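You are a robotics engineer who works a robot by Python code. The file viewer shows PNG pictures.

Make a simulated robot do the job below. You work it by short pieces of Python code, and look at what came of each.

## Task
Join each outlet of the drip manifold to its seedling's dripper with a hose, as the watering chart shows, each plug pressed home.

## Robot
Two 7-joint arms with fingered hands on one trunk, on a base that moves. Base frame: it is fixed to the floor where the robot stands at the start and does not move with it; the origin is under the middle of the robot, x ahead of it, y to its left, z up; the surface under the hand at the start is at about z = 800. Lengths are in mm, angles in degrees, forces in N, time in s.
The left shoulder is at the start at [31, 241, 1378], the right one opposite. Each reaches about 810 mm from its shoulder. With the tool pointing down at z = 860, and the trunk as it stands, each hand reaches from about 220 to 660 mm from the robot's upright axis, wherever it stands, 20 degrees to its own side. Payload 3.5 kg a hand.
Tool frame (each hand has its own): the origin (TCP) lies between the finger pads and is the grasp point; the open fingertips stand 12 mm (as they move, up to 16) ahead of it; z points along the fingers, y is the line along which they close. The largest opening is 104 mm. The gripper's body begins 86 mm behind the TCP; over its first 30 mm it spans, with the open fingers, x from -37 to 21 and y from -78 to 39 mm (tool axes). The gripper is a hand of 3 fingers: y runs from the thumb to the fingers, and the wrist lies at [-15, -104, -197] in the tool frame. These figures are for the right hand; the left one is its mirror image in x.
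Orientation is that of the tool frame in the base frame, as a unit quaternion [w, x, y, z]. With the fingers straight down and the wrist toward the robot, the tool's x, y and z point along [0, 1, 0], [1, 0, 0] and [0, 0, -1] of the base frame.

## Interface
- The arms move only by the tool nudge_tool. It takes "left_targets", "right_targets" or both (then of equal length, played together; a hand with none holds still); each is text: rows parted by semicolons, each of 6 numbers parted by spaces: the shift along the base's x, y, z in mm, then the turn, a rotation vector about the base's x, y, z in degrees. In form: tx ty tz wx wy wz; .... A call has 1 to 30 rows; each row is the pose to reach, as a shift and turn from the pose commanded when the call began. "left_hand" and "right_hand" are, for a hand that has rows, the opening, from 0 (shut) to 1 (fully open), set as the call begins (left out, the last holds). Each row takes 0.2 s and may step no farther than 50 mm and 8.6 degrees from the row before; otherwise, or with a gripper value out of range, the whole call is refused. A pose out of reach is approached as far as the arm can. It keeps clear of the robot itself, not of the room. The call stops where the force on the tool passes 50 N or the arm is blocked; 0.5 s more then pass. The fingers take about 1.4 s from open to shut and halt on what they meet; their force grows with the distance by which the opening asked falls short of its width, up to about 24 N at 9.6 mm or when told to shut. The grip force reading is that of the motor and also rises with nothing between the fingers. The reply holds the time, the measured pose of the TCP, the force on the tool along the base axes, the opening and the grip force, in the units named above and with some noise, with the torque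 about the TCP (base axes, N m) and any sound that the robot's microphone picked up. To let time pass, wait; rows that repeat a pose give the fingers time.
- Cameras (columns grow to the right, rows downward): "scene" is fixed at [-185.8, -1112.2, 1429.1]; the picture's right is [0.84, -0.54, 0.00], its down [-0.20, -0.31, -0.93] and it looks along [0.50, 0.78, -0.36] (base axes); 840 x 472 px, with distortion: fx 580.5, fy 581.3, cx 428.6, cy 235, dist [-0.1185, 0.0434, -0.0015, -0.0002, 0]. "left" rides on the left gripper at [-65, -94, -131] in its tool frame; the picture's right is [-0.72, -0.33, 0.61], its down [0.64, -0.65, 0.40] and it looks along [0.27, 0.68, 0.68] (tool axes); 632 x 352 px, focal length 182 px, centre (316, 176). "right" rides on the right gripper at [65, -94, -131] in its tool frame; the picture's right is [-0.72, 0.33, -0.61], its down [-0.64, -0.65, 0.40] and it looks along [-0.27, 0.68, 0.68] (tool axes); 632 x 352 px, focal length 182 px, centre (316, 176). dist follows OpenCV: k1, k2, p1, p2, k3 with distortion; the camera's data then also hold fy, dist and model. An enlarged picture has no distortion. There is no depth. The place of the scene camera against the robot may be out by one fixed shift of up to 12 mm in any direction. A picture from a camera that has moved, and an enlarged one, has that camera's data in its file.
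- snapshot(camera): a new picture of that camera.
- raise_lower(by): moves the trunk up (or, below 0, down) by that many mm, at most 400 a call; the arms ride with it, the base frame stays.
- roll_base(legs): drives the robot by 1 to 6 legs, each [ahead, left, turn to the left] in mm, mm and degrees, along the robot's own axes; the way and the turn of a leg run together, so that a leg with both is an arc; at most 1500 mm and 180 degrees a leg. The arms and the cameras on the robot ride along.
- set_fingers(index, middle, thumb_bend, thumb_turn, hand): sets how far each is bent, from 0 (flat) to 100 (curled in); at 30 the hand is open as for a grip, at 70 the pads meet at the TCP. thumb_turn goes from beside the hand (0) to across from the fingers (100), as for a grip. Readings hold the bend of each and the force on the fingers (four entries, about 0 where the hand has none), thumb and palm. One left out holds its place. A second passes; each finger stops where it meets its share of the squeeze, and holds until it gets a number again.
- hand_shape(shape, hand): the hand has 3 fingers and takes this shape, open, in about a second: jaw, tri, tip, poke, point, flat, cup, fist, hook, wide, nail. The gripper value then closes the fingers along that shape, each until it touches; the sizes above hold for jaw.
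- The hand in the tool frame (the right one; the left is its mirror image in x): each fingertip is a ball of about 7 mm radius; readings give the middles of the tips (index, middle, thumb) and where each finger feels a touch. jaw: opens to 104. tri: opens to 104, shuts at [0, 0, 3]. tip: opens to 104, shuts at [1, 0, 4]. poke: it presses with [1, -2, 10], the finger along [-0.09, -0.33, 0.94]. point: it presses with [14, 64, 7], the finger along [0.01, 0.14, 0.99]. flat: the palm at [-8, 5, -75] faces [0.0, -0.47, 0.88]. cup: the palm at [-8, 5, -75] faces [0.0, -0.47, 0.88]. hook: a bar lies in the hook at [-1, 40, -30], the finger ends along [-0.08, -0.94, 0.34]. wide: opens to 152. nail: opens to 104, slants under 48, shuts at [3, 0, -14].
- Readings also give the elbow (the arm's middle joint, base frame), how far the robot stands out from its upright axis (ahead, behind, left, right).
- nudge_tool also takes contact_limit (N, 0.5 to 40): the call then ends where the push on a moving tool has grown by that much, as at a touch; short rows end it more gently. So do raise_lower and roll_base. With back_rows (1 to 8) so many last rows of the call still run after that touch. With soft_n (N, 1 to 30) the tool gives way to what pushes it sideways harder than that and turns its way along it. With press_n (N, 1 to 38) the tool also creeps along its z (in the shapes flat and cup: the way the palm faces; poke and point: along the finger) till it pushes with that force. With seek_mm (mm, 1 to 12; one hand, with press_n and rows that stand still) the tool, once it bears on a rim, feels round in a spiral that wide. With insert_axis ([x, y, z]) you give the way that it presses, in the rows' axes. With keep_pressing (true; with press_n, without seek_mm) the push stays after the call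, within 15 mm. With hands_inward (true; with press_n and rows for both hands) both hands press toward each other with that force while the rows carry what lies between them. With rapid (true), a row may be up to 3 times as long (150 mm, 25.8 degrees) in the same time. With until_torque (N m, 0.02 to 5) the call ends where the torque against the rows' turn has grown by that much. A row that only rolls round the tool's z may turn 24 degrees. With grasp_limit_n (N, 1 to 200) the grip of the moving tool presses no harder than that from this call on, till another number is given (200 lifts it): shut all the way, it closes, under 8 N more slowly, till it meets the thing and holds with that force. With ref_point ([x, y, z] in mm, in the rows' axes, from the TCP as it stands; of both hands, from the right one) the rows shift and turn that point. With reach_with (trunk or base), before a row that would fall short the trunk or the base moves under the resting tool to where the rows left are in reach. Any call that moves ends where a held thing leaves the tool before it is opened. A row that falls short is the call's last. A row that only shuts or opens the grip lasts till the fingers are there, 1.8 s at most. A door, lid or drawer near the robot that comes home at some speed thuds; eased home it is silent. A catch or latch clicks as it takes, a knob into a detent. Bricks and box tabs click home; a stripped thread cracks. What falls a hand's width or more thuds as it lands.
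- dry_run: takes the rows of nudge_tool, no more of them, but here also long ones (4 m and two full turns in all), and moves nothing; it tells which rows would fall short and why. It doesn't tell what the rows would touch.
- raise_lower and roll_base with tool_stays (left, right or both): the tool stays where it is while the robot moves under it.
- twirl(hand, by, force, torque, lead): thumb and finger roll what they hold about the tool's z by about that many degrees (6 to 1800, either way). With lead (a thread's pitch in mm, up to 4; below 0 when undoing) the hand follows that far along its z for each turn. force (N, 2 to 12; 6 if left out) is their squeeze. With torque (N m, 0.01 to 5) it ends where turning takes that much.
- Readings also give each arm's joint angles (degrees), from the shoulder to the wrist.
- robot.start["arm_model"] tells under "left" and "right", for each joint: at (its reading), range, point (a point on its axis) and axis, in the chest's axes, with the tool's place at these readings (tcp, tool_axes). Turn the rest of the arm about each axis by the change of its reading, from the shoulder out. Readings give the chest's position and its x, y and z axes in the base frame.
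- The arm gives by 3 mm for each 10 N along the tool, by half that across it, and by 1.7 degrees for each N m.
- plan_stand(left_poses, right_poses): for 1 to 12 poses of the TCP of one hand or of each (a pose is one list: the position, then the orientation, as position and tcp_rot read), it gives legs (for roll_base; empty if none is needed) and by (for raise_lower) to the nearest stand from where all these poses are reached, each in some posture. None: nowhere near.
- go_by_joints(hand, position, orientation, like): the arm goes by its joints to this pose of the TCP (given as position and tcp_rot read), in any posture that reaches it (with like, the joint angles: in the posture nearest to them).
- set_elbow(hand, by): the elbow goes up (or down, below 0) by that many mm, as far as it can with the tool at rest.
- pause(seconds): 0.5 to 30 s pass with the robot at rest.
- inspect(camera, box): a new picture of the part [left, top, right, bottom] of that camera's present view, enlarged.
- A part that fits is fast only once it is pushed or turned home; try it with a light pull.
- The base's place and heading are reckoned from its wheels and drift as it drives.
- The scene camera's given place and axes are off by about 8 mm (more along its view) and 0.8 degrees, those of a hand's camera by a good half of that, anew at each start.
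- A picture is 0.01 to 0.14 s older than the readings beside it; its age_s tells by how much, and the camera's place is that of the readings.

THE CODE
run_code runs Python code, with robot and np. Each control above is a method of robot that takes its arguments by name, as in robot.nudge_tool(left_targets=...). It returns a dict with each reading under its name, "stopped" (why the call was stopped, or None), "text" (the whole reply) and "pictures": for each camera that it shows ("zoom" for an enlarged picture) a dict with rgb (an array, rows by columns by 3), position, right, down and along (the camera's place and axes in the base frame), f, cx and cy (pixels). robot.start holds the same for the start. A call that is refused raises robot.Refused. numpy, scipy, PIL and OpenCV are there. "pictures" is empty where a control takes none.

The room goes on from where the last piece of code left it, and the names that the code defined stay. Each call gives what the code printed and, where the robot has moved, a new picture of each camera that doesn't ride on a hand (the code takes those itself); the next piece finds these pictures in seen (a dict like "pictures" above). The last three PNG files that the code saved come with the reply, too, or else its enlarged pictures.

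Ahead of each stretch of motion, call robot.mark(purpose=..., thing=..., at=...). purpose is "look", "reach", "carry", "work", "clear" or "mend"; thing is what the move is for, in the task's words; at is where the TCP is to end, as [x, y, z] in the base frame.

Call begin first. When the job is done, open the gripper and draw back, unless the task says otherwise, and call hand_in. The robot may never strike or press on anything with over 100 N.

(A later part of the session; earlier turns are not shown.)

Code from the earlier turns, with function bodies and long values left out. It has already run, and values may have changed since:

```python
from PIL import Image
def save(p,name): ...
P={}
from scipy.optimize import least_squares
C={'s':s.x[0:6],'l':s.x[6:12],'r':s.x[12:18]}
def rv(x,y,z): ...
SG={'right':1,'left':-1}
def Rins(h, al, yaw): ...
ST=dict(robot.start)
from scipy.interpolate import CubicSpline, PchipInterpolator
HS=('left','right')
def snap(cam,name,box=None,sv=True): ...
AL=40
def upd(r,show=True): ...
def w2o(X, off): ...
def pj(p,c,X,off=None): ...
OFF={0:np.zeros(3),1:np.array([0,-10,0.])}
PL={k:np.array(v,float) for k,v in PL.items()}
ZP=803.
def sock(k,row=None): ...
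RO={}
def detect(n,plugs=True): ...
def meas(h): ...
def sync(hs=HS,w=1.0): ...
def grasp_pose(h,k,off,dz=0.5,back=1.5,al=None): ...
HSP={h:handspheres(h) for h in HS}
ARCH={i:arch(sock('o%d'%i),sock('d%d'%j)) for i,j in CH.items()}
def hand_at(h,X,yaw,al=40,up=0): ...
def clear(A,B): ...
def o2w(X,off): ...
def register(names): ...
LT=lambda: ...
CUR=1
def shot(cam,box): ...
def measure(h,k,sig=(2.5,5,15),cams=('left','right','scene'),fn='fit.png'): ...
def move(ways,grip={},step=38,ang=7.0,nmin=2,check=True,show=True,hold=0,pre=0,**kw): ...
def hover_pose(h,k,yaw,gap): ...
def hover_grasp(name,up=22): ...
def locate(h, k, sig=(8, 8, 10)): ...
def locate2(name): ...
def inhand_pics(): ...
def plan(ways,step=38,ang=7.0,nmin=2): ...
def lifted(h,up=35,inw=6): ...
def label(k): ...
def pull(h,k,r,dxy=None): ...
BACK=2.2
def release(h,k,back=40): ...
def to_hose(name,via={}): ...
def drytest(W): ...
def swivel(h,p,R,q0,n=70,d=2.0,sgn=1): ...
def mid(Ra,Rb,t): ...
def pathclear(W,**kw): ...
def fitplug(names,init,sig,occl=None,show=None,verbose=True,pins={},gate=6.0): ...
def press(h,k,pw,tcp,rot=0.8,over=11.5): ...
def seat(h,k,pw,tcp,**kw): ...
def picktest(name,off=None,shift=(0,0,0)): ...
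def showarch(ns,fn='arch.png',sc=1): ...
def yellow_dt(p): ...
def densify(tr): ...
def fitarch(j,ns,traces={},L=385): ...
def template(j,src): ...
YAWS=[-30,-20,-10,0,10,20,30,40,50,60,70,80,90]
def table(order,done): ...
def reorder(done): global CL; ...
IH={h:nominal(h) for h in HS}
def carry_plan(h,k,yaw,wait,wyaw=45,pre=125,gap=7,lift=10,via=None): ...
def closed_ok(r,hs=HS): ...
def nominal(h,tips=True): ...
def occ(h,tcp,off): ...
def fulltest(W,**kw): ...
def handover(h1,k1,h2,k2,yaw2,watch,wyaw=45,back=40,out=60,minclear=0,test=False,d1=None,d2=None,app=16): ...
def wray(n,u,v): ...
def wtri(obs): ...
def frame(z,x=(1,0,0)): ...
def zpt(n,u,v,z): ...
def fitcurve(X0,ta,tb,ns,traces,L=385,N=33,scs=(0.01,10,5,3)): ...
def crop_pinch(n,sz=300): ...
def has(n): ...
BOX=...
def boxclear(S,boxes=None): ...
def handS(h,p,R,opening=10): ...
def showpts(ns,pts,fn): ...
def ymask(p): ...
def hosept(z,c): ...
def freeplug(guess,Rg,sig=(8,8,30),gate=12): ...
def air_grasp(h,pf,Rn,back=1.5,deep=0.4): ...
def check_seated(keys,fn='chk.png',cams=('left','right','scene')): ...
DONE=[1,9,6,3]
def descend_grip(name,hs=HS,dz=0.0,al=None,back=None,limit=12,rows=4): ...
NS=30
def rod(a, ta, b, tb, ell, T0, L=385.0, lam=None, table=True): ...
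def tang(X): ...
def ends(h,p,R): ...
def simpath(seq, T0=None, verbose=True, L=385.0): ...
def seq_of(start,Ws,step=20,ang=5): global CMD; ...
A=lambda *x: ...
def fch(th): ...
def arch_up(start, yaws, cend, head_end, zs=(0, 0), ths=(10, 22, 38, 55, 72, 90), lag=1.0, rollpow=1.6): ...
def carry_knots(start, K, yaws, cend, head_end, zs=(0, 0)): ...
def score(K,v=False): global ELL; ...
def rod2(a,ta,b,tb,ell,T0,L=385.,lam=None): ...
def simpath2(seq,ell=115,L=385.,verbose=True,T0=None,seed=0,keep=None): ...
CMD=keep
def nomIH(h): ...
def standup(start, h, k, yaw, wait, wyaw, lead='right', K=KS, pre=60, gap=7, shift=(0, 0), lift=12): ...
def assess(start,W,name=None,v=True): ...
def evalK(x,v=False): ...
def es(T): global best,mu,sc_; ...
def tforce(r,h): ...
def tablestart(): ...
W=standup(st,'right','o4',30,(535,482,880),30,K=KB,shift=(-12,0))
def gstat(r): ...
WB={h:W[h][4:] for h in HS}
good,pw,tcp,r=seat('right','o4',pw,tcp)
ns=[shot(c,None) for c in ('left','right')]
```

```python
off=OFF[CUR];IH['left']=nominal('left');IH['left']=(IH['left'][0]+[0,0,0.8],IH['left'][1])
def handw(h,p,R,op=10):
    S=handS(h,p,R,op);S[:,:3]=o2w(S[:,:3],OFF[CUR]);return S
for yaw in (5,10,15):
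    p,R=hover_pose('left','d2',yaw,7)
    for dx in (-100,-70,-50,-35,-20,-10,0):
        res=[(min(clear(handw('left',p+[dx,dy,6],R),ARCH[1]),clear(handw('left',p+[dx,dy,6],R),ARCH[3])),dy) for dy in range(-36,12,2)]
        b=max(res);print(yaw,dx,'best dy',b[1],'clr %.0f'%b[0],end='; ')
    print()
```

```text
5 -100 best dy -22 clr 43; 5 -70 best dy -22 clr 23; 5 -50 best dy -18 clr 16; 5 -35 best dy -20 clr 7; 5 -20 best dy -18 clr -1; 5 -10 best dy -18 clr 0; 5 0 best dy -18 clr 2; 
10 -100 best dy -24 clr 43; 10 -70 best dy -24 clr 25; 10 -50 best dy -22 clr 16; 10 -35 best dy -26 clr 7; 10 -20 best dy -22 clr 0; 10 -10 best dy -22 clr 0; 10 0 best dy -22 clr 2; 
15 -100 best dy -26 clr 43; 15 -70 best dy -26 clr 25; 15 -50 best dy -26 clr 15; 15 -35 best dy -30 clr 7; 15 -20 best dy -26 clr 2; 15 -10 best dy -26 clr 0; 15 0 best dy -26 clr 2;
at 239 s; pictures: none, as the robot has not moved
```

```python
p,R=hover_pose('left','d2',8,7)
p1,R1=CMD['right'];b=(p1-R1[:,2]*40,R1);c2=CMD['left']
watch=np.array([545,262,878.]);Rw=Rins('right',AL,35)
W={'right':[(watch+[6,3,0],mid(R1,Rw,.7)),(watch,Rw),(watch,Rw),(watch,Rw)],'left':[(p+[-112,-4,-6],mid(c2[1],R,.75)),(p+[-55,-20,6],R),(p+[-14,-19,6],R),(p,R)]}
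W2={'right':[b]+W['right'],'left':[c2]+W['left']}
pathclear(W2);print(fulltest(W2,step=20))
seq=seq_of(dict(CMD),[{'left':W['left']}],14,4)
a,_=ends('right',*CMD['right']);kp=[]
t=np.linspace(0,np.pi,NS+1)[:,None];b_,_=ends('left',*CMD['left']);Y=a+(b_-a)*(1-np.cos(t))/2+np.array([0,0,150])*np.sin(t)
o=simpath2(seq,115,392,T0=tang(Y)[0],keep=kp);print(kp[-1][::3].round().tolist())
```

```text
clearance {'right': (np.float64(31.6), 3, [614.0, 310.0, 850.0]), 'left': (np.float64(-8.3), 1, [677.0, 445.0, 929.0]), 'hands': -2}
left hand would fall short: row 9, 10 (row 9: the arm would meet the robot's body; short by 15.0 mm and 1.0 degrees; the last pose is in reach with the trunk moved by -50.0 mm; with reach_with the robot looks for a place from which the rows are in reach)
   R close [0, 0, 0, 1, 1, 1, 2, 3, 4, 6, 8, 9, 9, 10, 9, 8, 8]
   L close [0, 0, 0, -1, -1, -1, -1, -1, -1, -1, 0, -1, -1, -1, -1, -1, -1]
   R lat [4, 4, 6, 7, 8, 9, 10, 11, 11, 11, 10, 9, 7, 6, 5, 5, 4]
   L lat [0, 0, 0, 0, 0, 1, 1, 1, 1, 1, 1, 1, 0, 0, 0, 0, -1]
   rise [145, 145, 146, 147, 147, 146, 146, 145, 144, 143, 142, 142, 142, 142, 142, 142, 142]
   fwd [7, 7, 9, 12, 14, 15, 14, 11, 6, -2, -10, -18, -25, -30, -30, -28, -27]
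   zR [848, 848, 848, 848, 848, 848, 848, 848, 848, 848, 848, 848, 848, 848, 848, 848, 848]
   zL [882, 885, 893, 903, 911, 918, 923, 927, 930, 933, 934, 934, 934, 934, 932, 929, 928]
[[618.0, 313.0, 863.0], [615.0, 311.0, 902.0], [610.0, 307.0, 941.0], [608.0, 308.0, 980.0], [611.0, 319.0, 1017.0], [622.0, 343.0, 1046.0], [640.0, 376.0, 1057.0], [658.0, 409.0, 1046.0], [672.0, 432.0, 1019.0], [679.0, 444.0, 982.0], [681.0, 447.0, 943.0]]
at 239 s; pictures: scene
```

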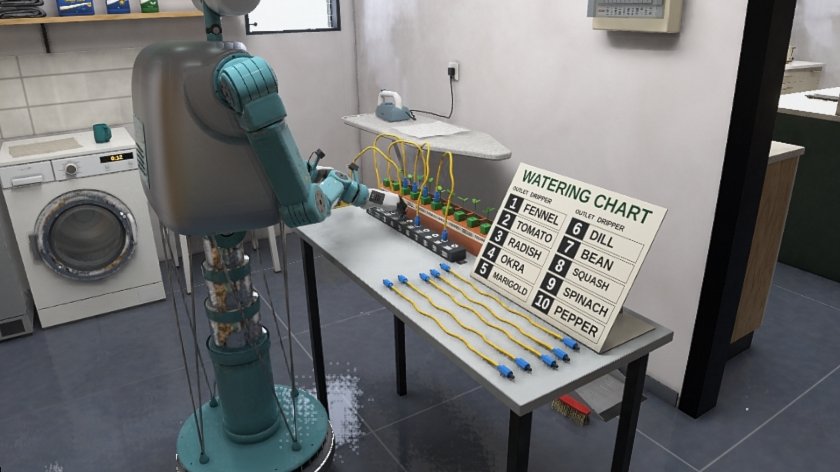

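```python
def viewclear(h,p,R,X,obst):
    o=p+R@np.array([65*SG[h],-94,-131.]);al=R@np.array([-0.27*SG[h],.68,.68]);d=X-o;n=np.linalg.norm(d)
    ray=np.c_[o+np.linspace(0.05,0.9,40)[:,None]*d,np.zeros(40)]
    return round(np.degrees(np.arccos(d@al/n/np.linalg.norm(al)))),round(n),[round(clear(ray,S)) for S in obst]
Xd=w2o(sock('d2'),off)[0]+[0,0,8]
for watch,wy in (((545,240,878),45),((555,250,875),55),((560,265,870),60),((545,230,880),55),((560,280,865),65)):
    watch=np.array(watch,float);Rw=Rins('right',AL,wy)
    W['right']=[(watch,Rw)]*4
    W2={'right':[b]+W['right'],'left':[c2]+W['left']}
    print(watch,wy);pathclear(W2);print(fulltest(W2,step=20)[:200])
    print(viewclear('right',watch,Rw,Xd,[handS('left',p,R)]+[np.c_[w2o(ARCH[j][:,:3],off),ARCH[j][:,3]] for j in (1,3)]))
```

```text
[545. 240. 878.] 45
 clearance {'right': (np.float64(31.4), 3, [614.0, 310.0, 850.0]), 'left': (np.float64(-8.3), 1, [677.0, 445.0, 929.0]), 'hands': 36}
every row is in reach
(50, 325, [15, 39, 17])
[555. 250. 875.] 55
 clearance {'right': (np.float64(31.7), 3, [614.0, 309.0, 850.0]), 'left': (np.float64(-8.3), 1, [677.0, 445.0, 929.0]), 'hands': 45}
every row is in reach
(45, 324, [15, 38, 14])
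[560. 265. 870.] 60
 clearance {'right': (np.float64(31.9), 3, [614.0, 309.0, 850.0]), 'left': (np.float64(-8.3), 1, [677.0, 445.0, 929.0]), 'hands': 42}
every row is in reach
(41, 315, [15, 38, 14])
[545. 230. 880.] 55
 clearance {'right': (np.float64(31.6), 3, [614.0, 310.0, 850.0]), 'left': (np.float64(-8.3), 1, [677.0, 445.0, 929.0]), 'hands': 45}
every row is in reach
(46, 345, [16, 37, 11])
[560. 280. 865.] 65
 clearance {'right': (np.float64(32.0), 3, [614.0, 309.0, 850.0]), 'left': (np.float64(-8.3), 1, [677.0, 445.0, 929.0]), 'hands': 39}
every row is in reach
(38, 310, [16, 39, 16])
at 239 s; pictures: scene
```

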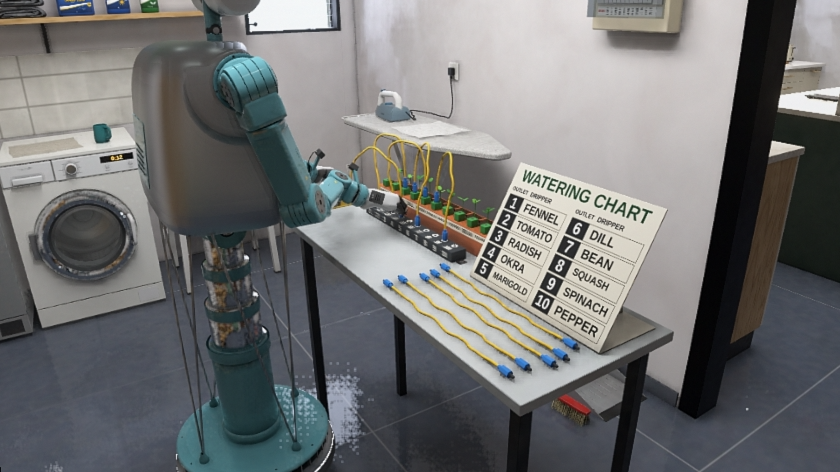

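```python
def letgo(h,k,back=40):
    p1,R1=CMD[h];y=IH[h][0][1]+0.5;b=(p1-R1[:,2]*back+R1[:,1]*y,R1)
    robot.mark(purpose='clear',thing='plug in '+label(k),at=b[0].round().tolist())
    return move({h:[(p1-R1[:,2]*5+R1[:,1]*y*0.8,R1),b]},grip={h:0.26},pre=2,step=22,show=False)
watch=np.array([560,265,875.]);Rw=Rins('right',AL,60)
letgo('right','o4')
W['right']=[(watch,Rw)]*4
robot.mark(purpose='carry',thing='hose plug to '+label('d2'),at=p.round().tolist())
r=move(W,step=16,show=False);gstat(r)
sync(w=0.5)
pw,tcp,ns=measure('left','d2')
_=snap('left','l');_=snap('right','r')
```

```text
[('l', [679.3, 448.0, 927.0], 10.0, 9.7, [[-1.0, 7.8, 3.5], None, [-0.2, -7.4, 4.0]], [0.0, -0.5, -0.2]), ('r', [559.7, 264.5, 876.2], 0.0, 0.0, None, [-0.4, -0.2, -1.0])]
 reg left [0.0, 0.0, 0.0, 0.0, 0.0, 0.0] 0 0.0
 reg right [-0.3, 0.4, 0.1, -0.0, -0.1, 0.1] 9 0.42
 reg scene [0.6, -0.1, -1.0, 0.0, -0.0, -0.0] 2 0.18
 fit d [-0.7  0.8 -1.8 -1.5  2.7  5.5] sd [0.3 0.3 0.2 0.7 1.6 2.5] cost 9.7 [('l741', 31), ('r747', 90), ('s753', 76)]
 tip-socket [0.65 1.78 5.13] axis tilt [2.2 2.2]
 in hand [3.1 0.6 6.8] [0.746 0.046 0.664] tcp [678.8 447.8 927.6] cmd [678.6 447.8 927.7]
at 246 s; pictures: scene, fit.png, l.png, r.png
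```

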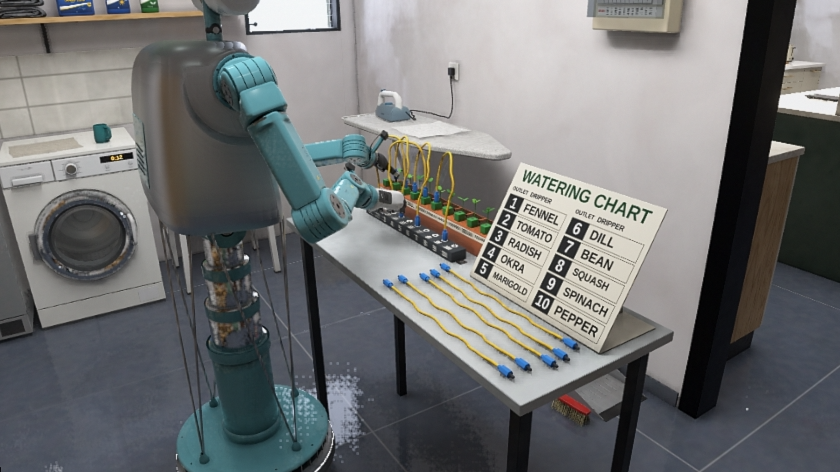

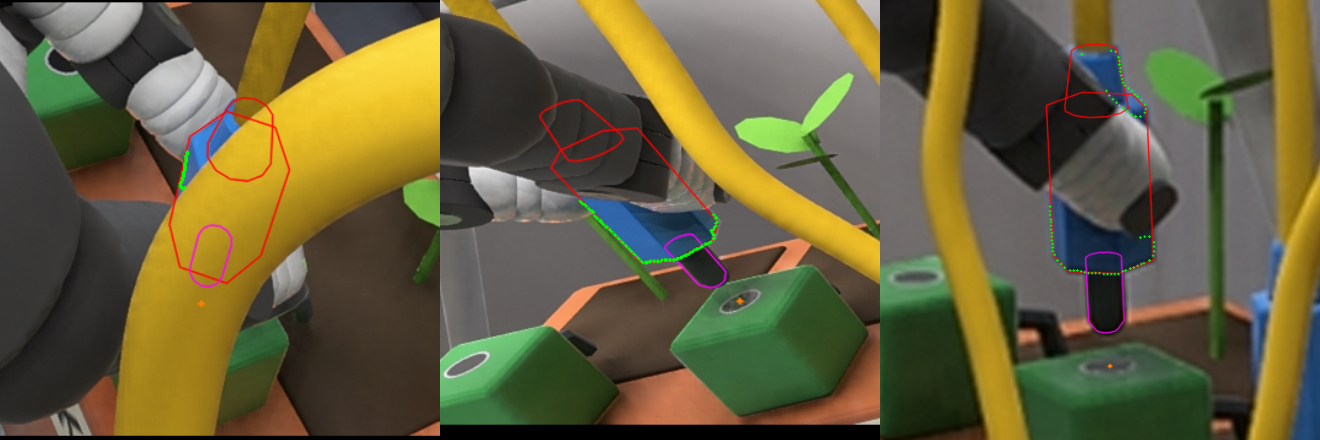

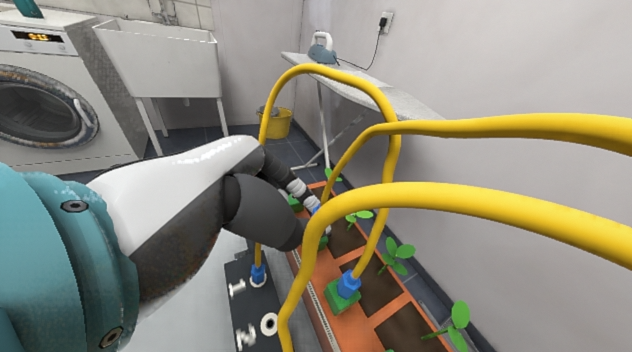

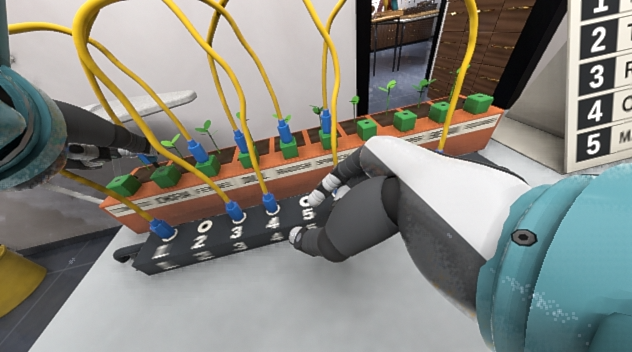

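```python
good,pw,tcp,r=seat('left','d2',pw,tcp);gstat(r)
_=snap('scene','z',[320,110,500,240])
```

```text
! heard: snap
 press left d2 snap True F [1.3, 1.4, 13.7] z 909.0 cmd 900.2 None
 pull F [-0.1, -1.8, -3.7] z 910.9 []
 reg left [0.0, 0.0, 0.0, 0.0, 0.0, 0.0] 0 0.0
 reg right [-0.1, 0.2, 0.2, -0.0, -0.1, 0.1] 5 0.14
 reg scene [-0.0, -0.1, -0.0, 0.0, -0.0, -0.0] 1 0.0
 fit d [ 0.7 -0.3 -0.1  2.3 -1.7 -0.5] sd [0.2 0.3 0.2 0.7 1.5 2.3] cost 17.7 [('l754', 63), ('r760', 90), ('s766', 80)]
 tip-socket [ -0.67   0.08 -10.74] axis tilt [-2.1 -0.5]
 in hand [2.7 0.3 7.4] [0.775 0.021 0.632] tcp [678.7 447.7 912. ] cmd [678.3 446.7 911.7]
 SEATED
  [('l', [678.4, 445.9, 910.9], 19.1, 19.0, [[-1.2, 8.0, 4.4], None, [0.5, -6.8, 4.1]], [-0.1, -1.8, -3.7]), ('r', [560.8, 264.0, 876.4], 0.0, 0.0, None, [0.0, -0.2, 0.2])]
at 250 s; pictures: scene, fit.png, z.png
```

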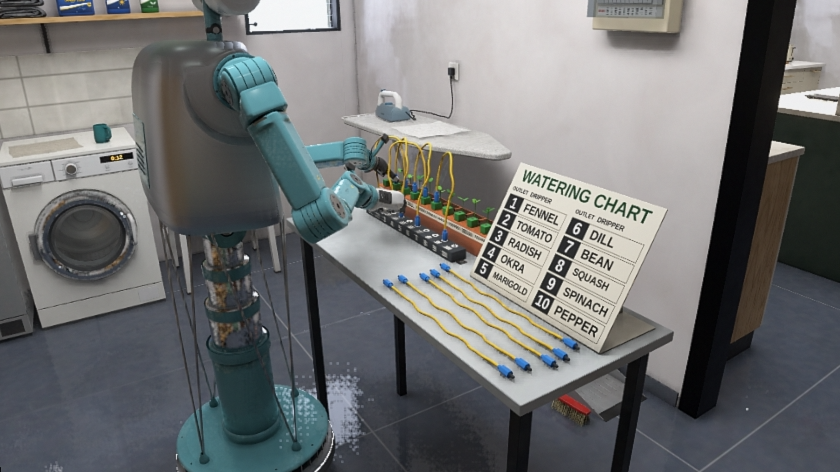

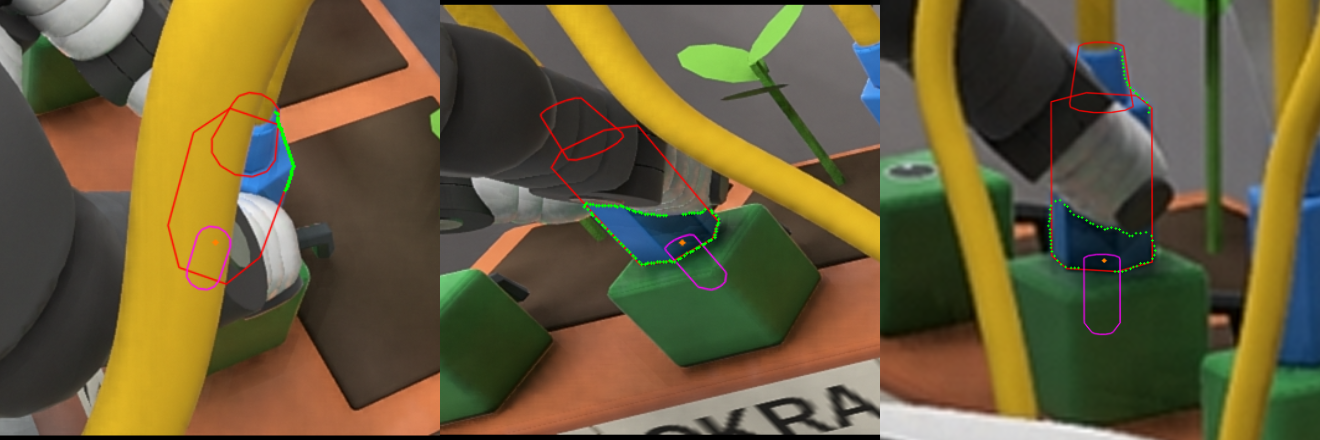

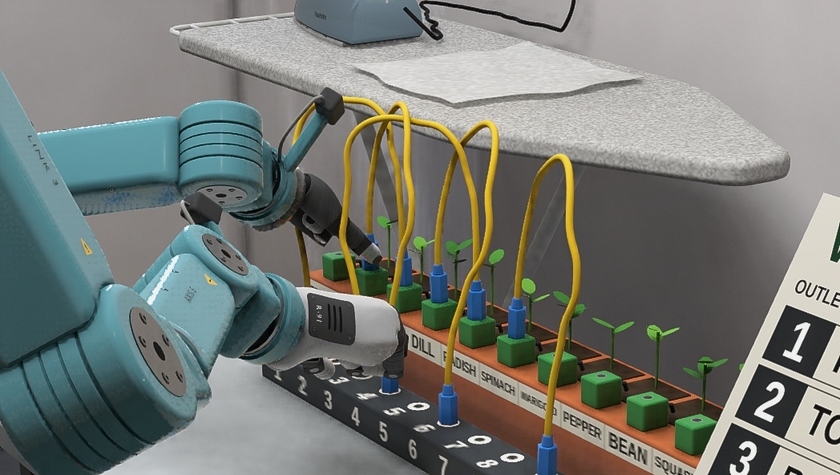

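```python
n1=shot('scene',[430,140,710,370]);save(P[n1],'c1.png');n2=shot('right',[316,0,632,200]);save(P[n2],'c2.png');print(P[n1]['rgb'].shape,P[n2]['rgb'].shape)
```

```text
(475, 840, 3) (352, 632, 3)
at 250 s; pictures: c1.png, c2.png
```

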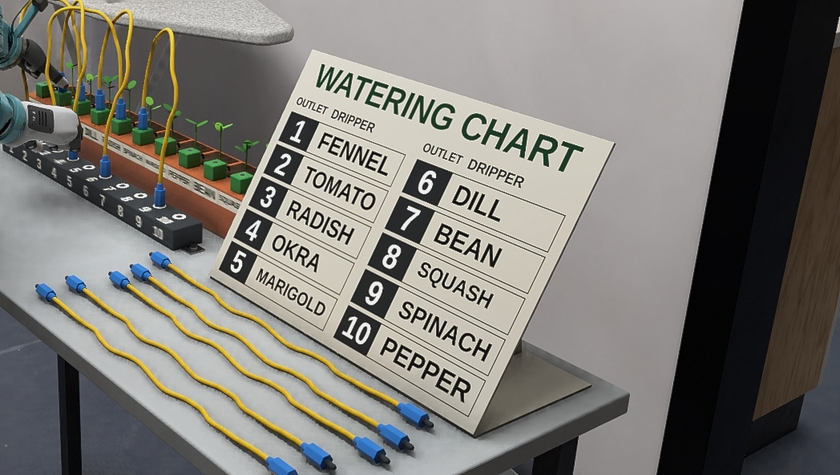

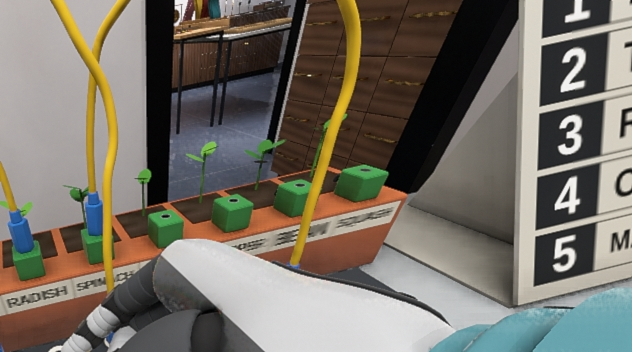

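```python
bl=zpt(n1,210,277,804.5);br=zpt(n1,473,434,804.5);print(bl,br,zpt(n2,518,304,804.5))
def ypt(n,u,v,y): o,d=wray(n,u,v);return (o+d*(y-o[1])/d[1]).round(1)
tl=ypt(n1,312,50,bl[1]);tr=ypt(n1,614,143,br[1]);print(tl,tr,ypt(n2,526,0,bl[1]))
print('table right/far corner',zpt(n1,629,396,802.3),zpt(n1,460,470,802.3))
```

```text
[579.2 -84.6 804.5] [ 578.8 -498.3  804.5] [582.1 -86.  804.5]
[ 726.5  -84.6 1066.5] [ 730.8 -498.3 1064.1] [685.3 -84.6 987.1]
table right/far corner [ 762.5 -535.4  802.3] [ 527.2 -529.5  802.3]
at 250 s; pictures: none, as the robot has not moved
```

```python
CHN=np.array([-np.cos(np.radians(29.9)),0,np.sin(np.radians(29.9))])
def chartclear(S):
    d=(S[:,:3]-[579,0,804.5])@CHN;dy=np.maximum(np.maximum(S[:,1]+84,-499-S[:,1]),0)
    return (np.where(dy>0,np.hypot(np.maximum(d,0),dy),d)-S[:,3]).min()
for nm in ('B4','B5'):
    for h in HS:
        g=grasp_pose(h,nm+h[0],np.zeros(3),dz=0,back=BACK);print(nm,h,[ (round(chartclear(handS(h,*g,opening=op)),1),round(boxclear(handS(h,*g,opening=op),BOX[:2]),1)) for op in (20,26)])
DONE.append(4) if 4 not in DONE else None
YB=-215
def prepick(name,yb,up=48):
    # picking poses relative to the robot as it stands now, for a base that will be at world y=yb
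    sh=np.array([0,ST['robot x, y, heading'][1]-(yb+OFF[CUR][1]),0]);out={}
    for h in HS:
        g=grasp_pose(h,name+h[0],np.array([OFF[CUR][0],OFF[CUR][1],0.]),dz=0,back=BACK);out[h]=(g[0]+sh+[0,0,up],g[1])
    return out
PP=prepick('B1',YB);print({h:PP[h][0] for h in HS})
p1,R1=CMD['left']
WL=[(p1-R1[:,2]*5,R1),(p1-R1[:,2]*22+[0,-6,0],R1),(p1-R1[:,2]*30+[-22,-18,0],R1),(p1+[-105,-14,18],R1),(p1+[-190,20,0],mid(R1,PP['left'][1],0.3)),PP['left']]
c=CMD['right'];WR=[c,c,c,(c[0]+[-25,-25,0],mid(c[1],PP['right'][1],0.1)),(c[0]+[-80,-80,0],mid(c[1],PP['right'][1],0.4)),PP['right']]
W={'left':WL,'right':WR};DONE.remove(4);pathclear(W);DONE.append(4);print(fulltest(W,step=34,ang=7.5),len(plan(W,34,7.5)['left']))
```

```text
B4 left [(np.float64(39.5), np.float64(62.8)), (np.float64(38.1), np.float64(61.7))]
B4 right [(np.float64(37.8), np.float64(353.5)), (np.float64(36.1), np.float64(353.5))]
B5 left [(np.float64(15.0), np.float64(26.9)), (np.float64(14.4), np.float64(25.5))]
B5 right [(np.float64(0.7), np.float64(313.1)), (np.float64(-1.0), np.float64(313.1))]
{'left': array([386.29797567, 522.39362572, 859.60799553]), 'right': array([386.62779782,  99.15145143, 859.60799553])}
 clearance {'left': (np.float64(-11.0), 1, [676.0, 447.0, 914.0]), 'right': (np.float64(40.1), 6, [560.0, 264.0, 876.0]), 'hands': 48}
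every row is in reach 22
at 250 s; pictures: scene
```

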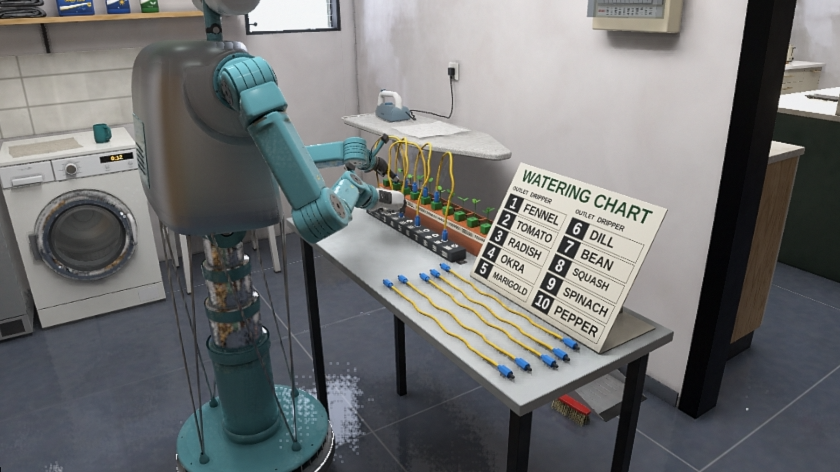

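```python
robot.mark(purpose='clear',thing='plug in '+label('d2'),at=WL[3][0].round().tolist())
r=move({'left':WL[:4]},grip={'left':0.25},pre=2,step=20,show=False);gstat(r)
sync(w=0.5)
NA=[shot(c,None) for c in ('left','right')]+[shot('scene',[320,110,500,240])]
for n_ in NA: register([n_])
template(4,1) if False else None
showarch(NA)
```

```text
[('l', [572.8, 434.0, 929.1], 0.1, 0.0, None, [-0.2, -0.9, 0.3]), ('r', [560.6, 263.9, 876.2], 0.0, 0.1, None, [0.3, -0.1, 0.0])]
at 253 s; pictures: scene
```

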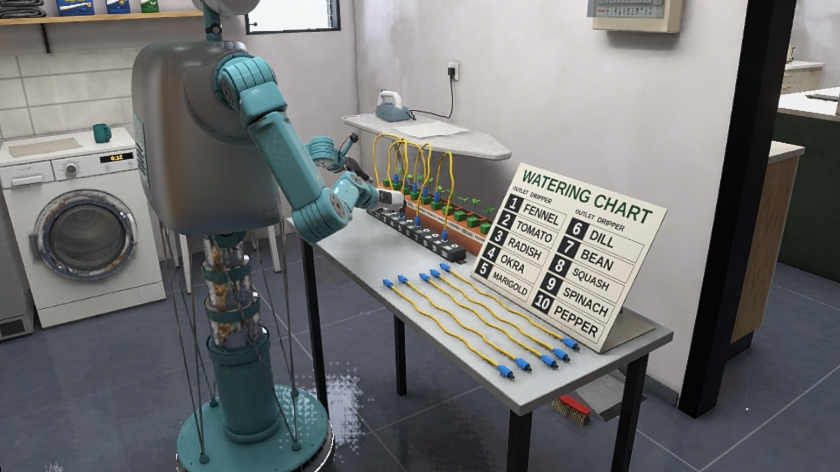

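```python
ARCH[4]=np.vstack([np.c_[CubicSpline(np.arange(31),o2w(kp[-1],OFF[1]))(np.linspace(0,30,60)),np.full(60,2.5)],ARCH[4][60:]])
fitarch(4,NA)
showarch(NA,'arch1.png');im=Image.open('arch1.png');im.crop((0,0,1264,352)).save('a1.png');im.crop((1264,0,2104,475)).save('a2.png')
check_seated(['o1','o3','o4','d2','d3'])
```

```text
4 31.8 [[623, 319, 863], [626, 317, 899], [631, 314, 935], [634, 312, 971], [637, 319, 1006], [646, 339, 1034], [659, 370, 1046], [673, 402, 1038], [681, 430, 1017], [684, 447, 985], [684, 453, 949]]
o1 tip [-1.2 -1.5 -9.5] tilt [-1.3 -4.2] views 2 cost 13
o3 tip [-1.2 -0.6 -9. ] tilt [-1.4 -0.6] views 2 cost 13
o4 tip [ -0.3  -0.2 -10.5] tilt [-0.6  0.7] views 2 cost 12
d2 tip [ -0.1  -0.3 -10.5] tilt [ 0.4 -1.1] views 3 cost 11
d3 tip [ -0.   -0.4 -10.4] tilt [ 0.6 -0.8] views 3 cost 12
at 253 s; pictures: a1.png, a2.png, chk.png
```

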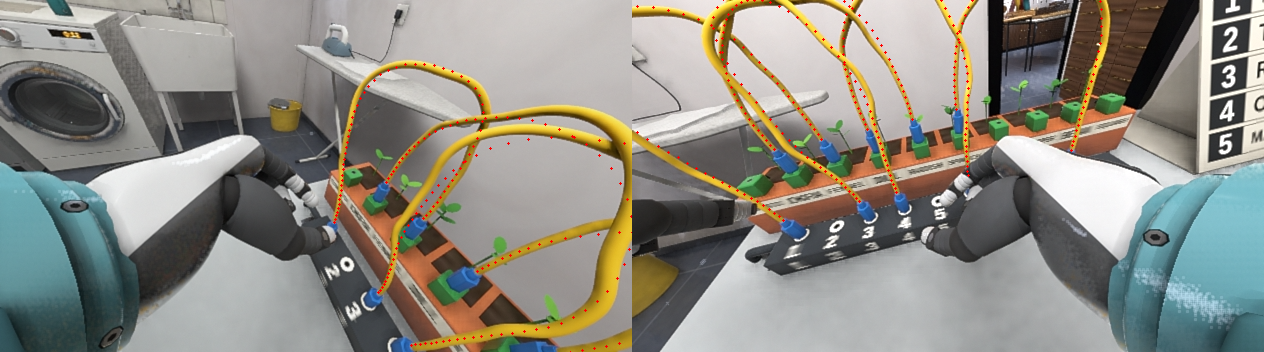

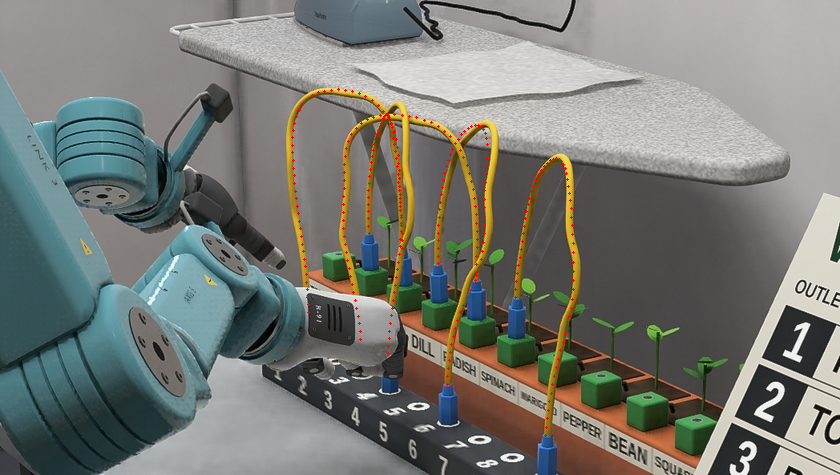

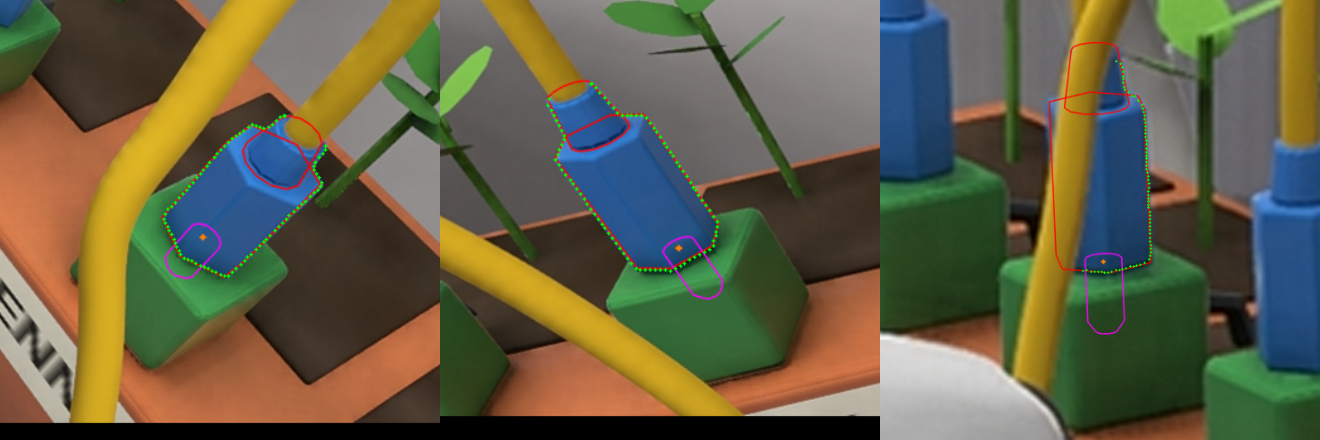

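```python
reorder(DONE)
c=CMD['right'];p1,R1=CMD['left']
W={'left':[(p1+[-85,30,-18],mid(R1,PP['left'][1],0.3)),PP['left']],'right':[(c[0]+[-80,-70,0],mid(c[1],PP['right'][1],0.35)),PP['right']]}
pathclear(W)
robot.mark(purpose='reach',thing='plugs of the next hose',at=[386,-443,860])
r=move(W,step=36,ang=7.5,show=False);print(r['left_joint angles'],r['right_joint angles'],r['stands out'])
def drive(yb,xb=96+2.7):
    # straight to world (xb,yb), heading 0
    x,y,th=ST['robot x, y, heading'];t=w2o([xb,yb,0],OFF[CUR])[0];d=rv(0,0,-th)@(t-[x,y,0])
    leg=[0 if abs(d[0])<6 else round(float(d[0])),round(float(d[1])),0];print('leg',leg)
    r=upd(robot.roll_base(legs=[leg]),False);print(r['robot x, y, heading'],r['stopped']);return r
print(o2w([96,327.7,0],OFF[CUR]))
```

```text
19.6 [(2, [(50, 16), (10, 10)]), (10, [(50, 12), (40, 22)]), (5, [(20, 13), (20, 7)]), (7, [(90, 3), (20, 7)]), (8, [(50, 16), (20, 8)])]
24.4 [(2, [(50, 16), (10, 10)]), (5, [(20, 17), (20, 7)]), (7, [(40, 17), (20, 7)]), (10, [(30, -1), (40, 22)]), (8, [(50, 16), (20, 8)])]
25.4 [(2, [(50, 16), (10, 10)]), (5, [(20, 17), (20, 7)]), (7, [(40, 17), (20, 7)]), (8, [(40, 34), (20, 8)]), (10, [(-20, 6), (40, 22)])]
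27.1 [(2, [(50, 16), (10, 10)]), (5, [(20, 17), (20, 7)]), (8, [(40, 74), (40, 23)]), (7, [(30, 5), (20, 7)]), (10, [(-20, 6), (40, 22)])]
28.9 [(2, [(50, 16), (10, 10)]), (10, [(50, 12), (40, 22)]), (5, [(20, 13), (20, 7)]), (8, [(50, 16), (40, 23)]), (7, [(90, 0), (20, 7)])]
31.8 [(2, [(50, 16), (10, 10)]), (10, [(50, 12), (40, 22)]), (7, [(90, 3), (20, 7)]), (5, [(30, 0), (20, 7)]), (8, [(50, 16), (20, 8)])]
 clearance {'left': (np.float64(43.4), 1, [572.0, 434.0, 929.0]), 'right': (np.float64(41.8), 6, [559.0, 263.0, 876.0]), 'hands': 57}
[-5.5, 13.8, -49.9, 120.7, -52.5, -100.1, 25.5] [17.1, 34.0, -73.0, 125.3, -28.4, -115.4, 49.0] [337.0, 240.0, 361.0, 453.0]
[[ 98.2765483  331.35113537   0.        ]]
at 257 s; pictures: scene
```

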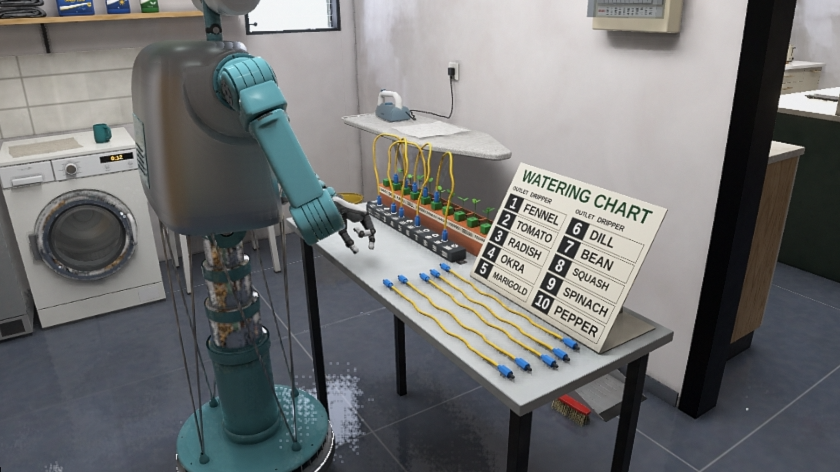

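```python
print(YAWS)
for k in ('d9','d10','o10'):
    print(k,'chart',[round(min(chartclear(hand_at('right',sock(k),y,up=u)) for u in (2,20,40))) for y in YAWS])
for order in ([5,7,10,8],[5,7,8,10],[10,5,7,8]):
    print(order);table(order,DONE)
for h in HS:
    for sh in ([0,0,-48],[35,0,-48],[35,-25,-48],[60,0,-48]):
        o=swivel(h,CMD[h][0]+sh,CMD[h][1],ST[h+'_joint angles'],n=1)[0];print(h,sh,o[0].round(),o[1].round())
```

```text
[-30, -20, -10, 0, 10, 20, 30, 40, 50, 60, 70, 80, 90]
d9 chart [111, 104, 98, 91, 83, 73, 61, 50, 40, 33, 29, 22, 12]
d10 chart [53, 47, 40, 33, 26, 17, 8, -1, -10, -24, -35, -46, -55]
o10 chart [109, 104, 97, 89, 82, 75, 66, 56, 45, 35, 29, 25, 19]
[5, 7, 10, 8]
5 d r [-13, -15, -8, -1, 8, 17, 6, -5, -11, -17, -18, -14, -10]
5 o l [1, 5, 9, 13, 13, 7, 0, -6, -13, -10, -7, -9, -15]
7 d r [-19, -2, -9, -17, -11, -2, 8, 17, 25, 30, 34, 39, 42]
7 o l [5, 20, 18, 16, 13, 7, 0, -6, -13, -10, -7, -7, -11]
10 d l [3, 6, -2, -10, -16, -11, -1, -3, -9, -16, -17, -15, -20]
10 o r [1, 5, 8, 12, 17, 19, 21, 22, 24, 26, 28, 30, 28]
8 d r [-19, -9, -2, -12, -15, -11, -2, 7, 16, 24, 33, 37, 42]
8 o l [-1, 5, 9, 13, 13, 8, 0, -6, -13, -10, -7, -14, -19]
[5, 7, 8, 10]
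5 d r [-13, -15, -8, -1, 8, 17, 6, -5, -11, -17, -18, -14, -10]
5 o l [1, 5, 9, 13, 13, 7, 0, -6, -13, -10, -7, -9, -15]
7 d r [-19, -2, -9, -17, -11, -2, 8, 17, 25, 30, 34, 39, 42]
7 o l [5, 20, 18, 16, 13, 7, 0, -6, -13, -10, -7, -7, -11]
8 d r [-19, -9, 1, 17, 27, 31, 32, 34, 36, 37, 39, 42, 43]
8 o l [1, 5, 9, 13, 13, 8, 0, -6, -13, -10, -7, -14, -19]
10 d l [3, 6, -2, -10, -16, -11, -7, -3, -9, -16, -17, -15, -20]
10 o r [1, 5, 8, 12, 17, 19, 21, 22, 24, 26, 28, 23, 13]
[10, 5, 7, 8]
10 d l [3, 6, -2, -10, -16, -11, -1, 8, 12, 7, 0, -11, -20]
10 o r [1, 5, 8, 12, 17, 19, 21, 22, 24, 26, 28, 30, 31]
5 d r [-13, -15, -8, -1, 8, 13, 5, -5, -11, -17, -18, -16, -12]
5 o l [1, 5, 9, 13, 13, 7, 0, -6, -13, -10, -7, -9, -15]
7 d r [-19, -4, -9, -17, -11, -16, -14, -10, -6, -15, -13, -5, 3]
7 o l [5, 20, 18, 16, 13, 7, 0, -6, -13, -10, -7, -7, -11]
8 d r [-19, -9, -2, -12, -15, -11, -2, 7, 16, 24, 33, 37, 42]
8 o l [-1, 5, 9, 13, 13, 8, 0, -6, -13, -10, -7, -14, -19]
left [0, 0, -48] [ -6.  14. -50. 112. -51. -94.  33.] [105. 624. 982.]
left [35, 0, -48] [ -1.  13. -47. 108. -48. -92.  31.] [130. 616. 979.]
left [35, -25, -48] [ -0.   9. -49. 105. -50. -93.  32.] [135. 595. 976.]
left [60, 0, -48] [  2.  11. -46. 105. -46. -91.  30.] [148. 609. 977.]
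right [0, 0, -48] [  15.   33.  -74.  116.  -29. -108.   55.] [ 202.  -50. 1016.]
right [35, 0, -48] [  19.   31.  -72.  112.  -26. -105.   53.] [ 219.  -44. 1017.]
right [35, -25, -48] [  18.   36.  -71.  114.  -25. -102.   53.] [ 214.  -65. 1027.]
right [60, 0, -48] [  21.   30.  -70.  109.  -24. -103.   51.] [ 232.  -39. 1019.]
at 257 s; pictures: none, as the robot has not moved
```

```python
def restand(cams=('left','right'),verbose=True):
    # new stand: fit the odometry offset from the socket rings that the hand cameras see
    global CUR
    prev=OFF[CUR].copy();CUR+=1;OFF[CUR]=prev.copy();G=[]
    for cam in cams:
        G+=[shot(cam,bb) for bb in ([0,0,316,176],[316,0,632,176],[0,176,316,352],[316,176,632,352],[158,88,474,264],[158,0,474,176],[316,88,632,264],[0,88,316,264])]
    for it in range(3):
        for n in G: detect(n,plugs=False)
        def f(x):
            r=[(x-prev)/[12,12,0.6]]
            for n in G:
                if RO[n]:
                    e=((pj(P[n],C[P[n]['cam'][0]],np.array([sock(k) for k in RO[n]]),x)-np.array(list(RO[n].values())))/1.5).ravel()
                    r.append(np.sign(e)*np.sqrt(4*np.log1p(e*e/4)))
            return np.concatenate(r)
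        so=least_squares(f,OFF[CUR]);OFF[CUR]=so.x
        if verbose: print(' stand',CUR,so.x.round(2),'rings',sorted(set(P[n]['cam'][0]+k for n in G for k in RO[n])),'rms %.2f'%(np.sqrt(np.mean(so.fun[3:]**2)) if len(so.fun)>3 else 0))
    sync();return G
robot.mark(purpose='reach',thing='plugs of the next hose',at=[360,-448,860])
r=drive(-215,70)
G=restand()
_=snap('left','l');_=snap('right','r')
```

```text
leg [-33, -546, 0]
[68.6, -220.6, 0.5] None
 stand 2 [-2.66 -5.97 -0.27] rings [] rms 0.00
 stand 2 [-2.66 -5.97 -0.27] rings [] rms 0.00
 stand 2 [-2.66 -5.97 -0.27] rings [] rms 0.00
at 260 s; pictures: scene, l.png, r.png
```

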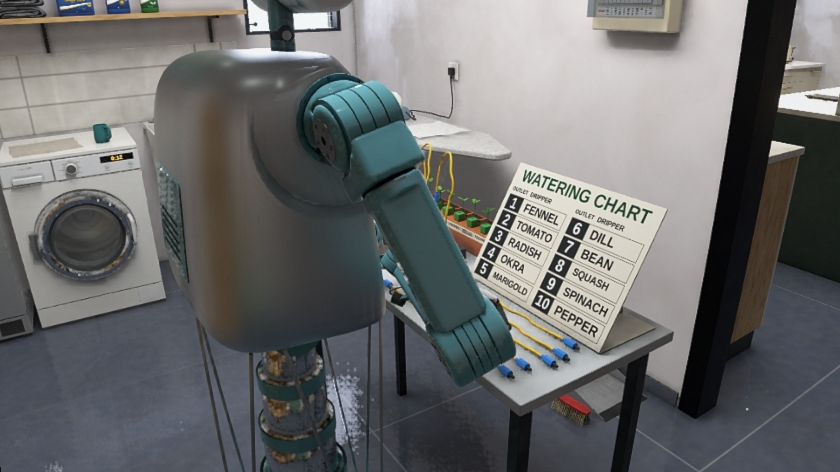

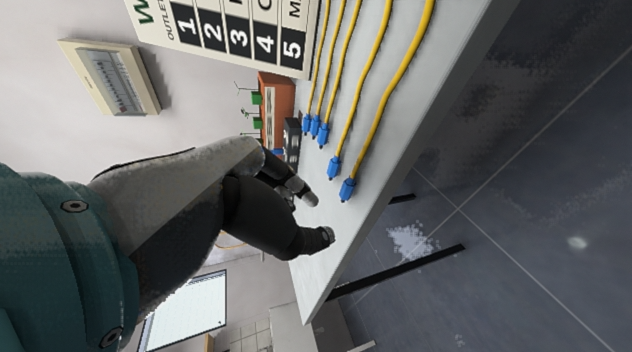

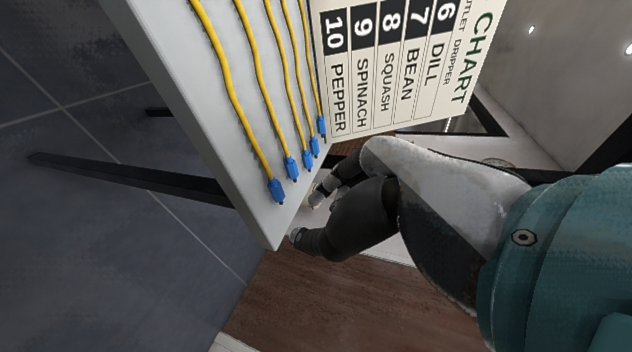

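```python
def restand_plugs(name):
    old={h:PL[name+h[0]].copy() for h in HS}
    for it in range(2): ims=[locate(h,name+h[0],sig=(15,15,10)) for h in HS]
    Image.fromarray(np.hstack(ims)).save('loc.png')
    od={h:w2o(np.r_[PL[name+h[0]][:2],ZP],OFF[CUR])[0] for h in HS};prev=OFF[CUR].copy()
    x=least_squares(lambda x:np.concatenate([(w2o(np.r_[old[h][:2],ZP],x)[0]-od[h])[:2]/2 for h in HS]+[(x-prev)/[30,30,0.6]]),prev).x
    OFF[CUR]=x
    for h in HS: PL[name+h[0]]=np.r_[o2w(od[h],x)[0][:2],PL[name+h[0]][2]+prev[2]-x[2]]
    print(' OFF',x.round(2),{h:(PL[name+h[0]]-old[h]).round(1) for h in HS})
restand_plugs('B1')
```

```text
locate B1l [392.6  -8.8  90.3] d [3.9 6.9 0.3] cost 3.7
 locate B1r [ 389.9 -440.7  -89.9] d [ 0.9  7.5 -0.1] cost 3.0
 locate B1l [392.5  -8.8  90.3] d [-0. -0. -0.] cost 4.6
 locate B1r [ 389.9 -440.6  -90.1] d [-0.   0.  -0.2] cost 2.6
 OFF [ 2.15  0.15 -0.55] {'left': array([ 0.4, -0.3,  0.5]), 'right': array([-0.4,  0.3,  0. ])}
at 260 s; pictures: loc.png
```

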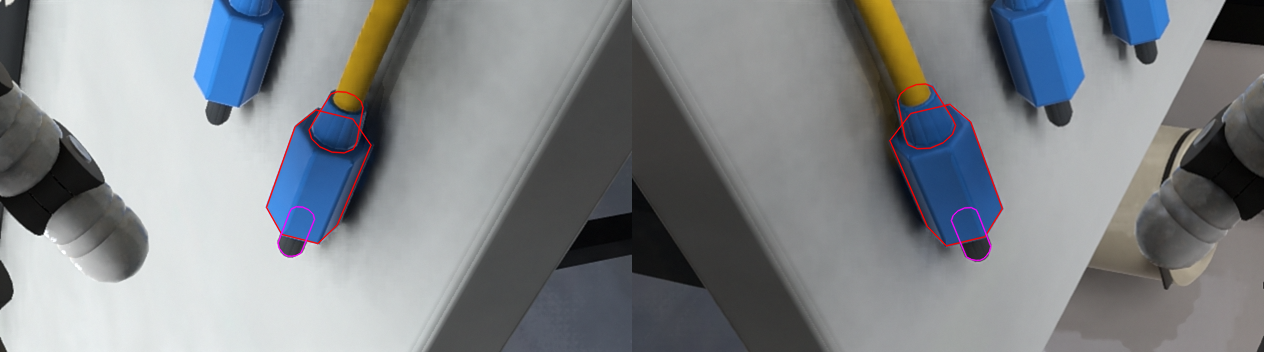

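```python
def approach(name,up=16,op=None,al={}):
    old={h:PL[name+h[0]].copy() for h in HS}
    Hv={h:(lambda g:(g[0]+[0,0,up],g[1]))(grasp_pose(h,name+h[0],OFF[CUR],back=BACK,al=al.get(h))) for h in HS}
    W={h:[(Hv[h][0]+[0,0,10]+0.2*(CMD[h][0]-Hv[h][0])*[1,1,0],mid(CMD[h][1],Hv[h][1],0.9)),Hv[h]] for h in HS}
    robot.mark(purpose='reach',thing='both plugs of the next hose',at=(Hv['right'][0]-[0,0,up]).round().tolist())
    move(W,grip={} if op is None else {h:op for h in HS},step=22,show=False);locate2(name)
    for h in HS: PL[name+h[0]]=0.35*old[h]+0.65*PL[name+h[0]]
def grip2(name,dz={'left':-2.3,'right':-1.8},al={},dx={}):
    G={}
    for h in HS:
        g=grasp_pose(h,name+h[0],OFF[CUR],dz=dz[h],back=BACK,al=al.get(h))
        e=0.5*((meas(h)[0]-CMD[h][0])+(np.array(ST[h+'_position'])-CMD[h][0]));G[h]=(g[0]-0.7*e+[dx.get(h,0),0,0],g[1])
    r=move({h:[(G[h][0]+[0,0,9],G[h][1]),G[h]] for h in HS},step=7,ang=3,show=False)
    for it in range(3):
        print(' down',[(h,r[h+'_position'],r[h+'_wrist_force'][2],r[h+'_finger forces'][0],r[h+'_finger forces'][4]) for h in HS])
        lo=[h for h in HS if tforce(r,h)<1.3]
        if not lo: break
        r=move({h:[(CMD[h][0]-[0,0,1.6],CMD[h][1])] for h in lo},show=False)
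    if any(r[h+'_position'][2]>813.5 or tforce(r,h)<1.3 for h in HS): print('NOT ON TABLE');return False
    a={}
    for h in HS: a[h+'_targets']='; '.join(['0 0 0 0 0 0']*5);a[h+'_hand']=0
    r=upd(robot.nudge_tool(**a,grasp_limit_n=200),False);ok=closed_ok(r)
    for h in HS: IH[h]=nominal(h)
    return ok
approach('B1');ok=grip2('B1');print(ok);gstat(ST);print(ST['left_joint angles'],ST['right_joint angles']);inhand_pics()
```

```text
locate B1l [388.2 -17.3  91. ] d [-0.9 -1.3  0.5] cost 9.4
 locate B1r [ 387.5 -448.7  -89.7] d [-1.1 -0.9  0.1] cost 4.8
left meas-cmd [-0.3 -1.3 -0.6] [-0.7 -2.5 -1. ]
right meas-cmd [ 0.4 -1.8  0.9] [ 1.7 -2.7  1.6]
 down [('left', [390.0, -17.9, 810.6], 4.2, 3.1, 0.8), ('right', [383.2, -441.9, 812.1], 4.3, 2.6, 1.9)]
 grip [('left', 8.1, 25.2, 21.8, [-1.0, 10.5, 3.1], [-0.5, -13.4, 1.6]), ('right', 17.0, 26.1, 20.2, [2.0, 12.3, 3.1], [-2.4, -10.2, 0.8])]
True
  [('l', [391.1, -18.6, 811.6], 25.2, 21.8, [[-1.2, 7.5, 5.9], None, [-0.9, -7.8, 3.1]], [0.5, 0.6, 4.8]), ('r', [383.9, -443.2, 810.8], 26.1, 20.2, [[3.1, 9.3, 5.5], None, [0.0, -5.6, 1.7]], [0.5, -0.5, 6.4])]
[-2.4, 13.2, -46.9, 108.6, -48.3, -91.5, 31.4] [9.2, 28.1, -62.9, 112.6, -34.7, -102.2, 46.7]
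at 265 s; pictures: scene, loc.png, ih.png
```

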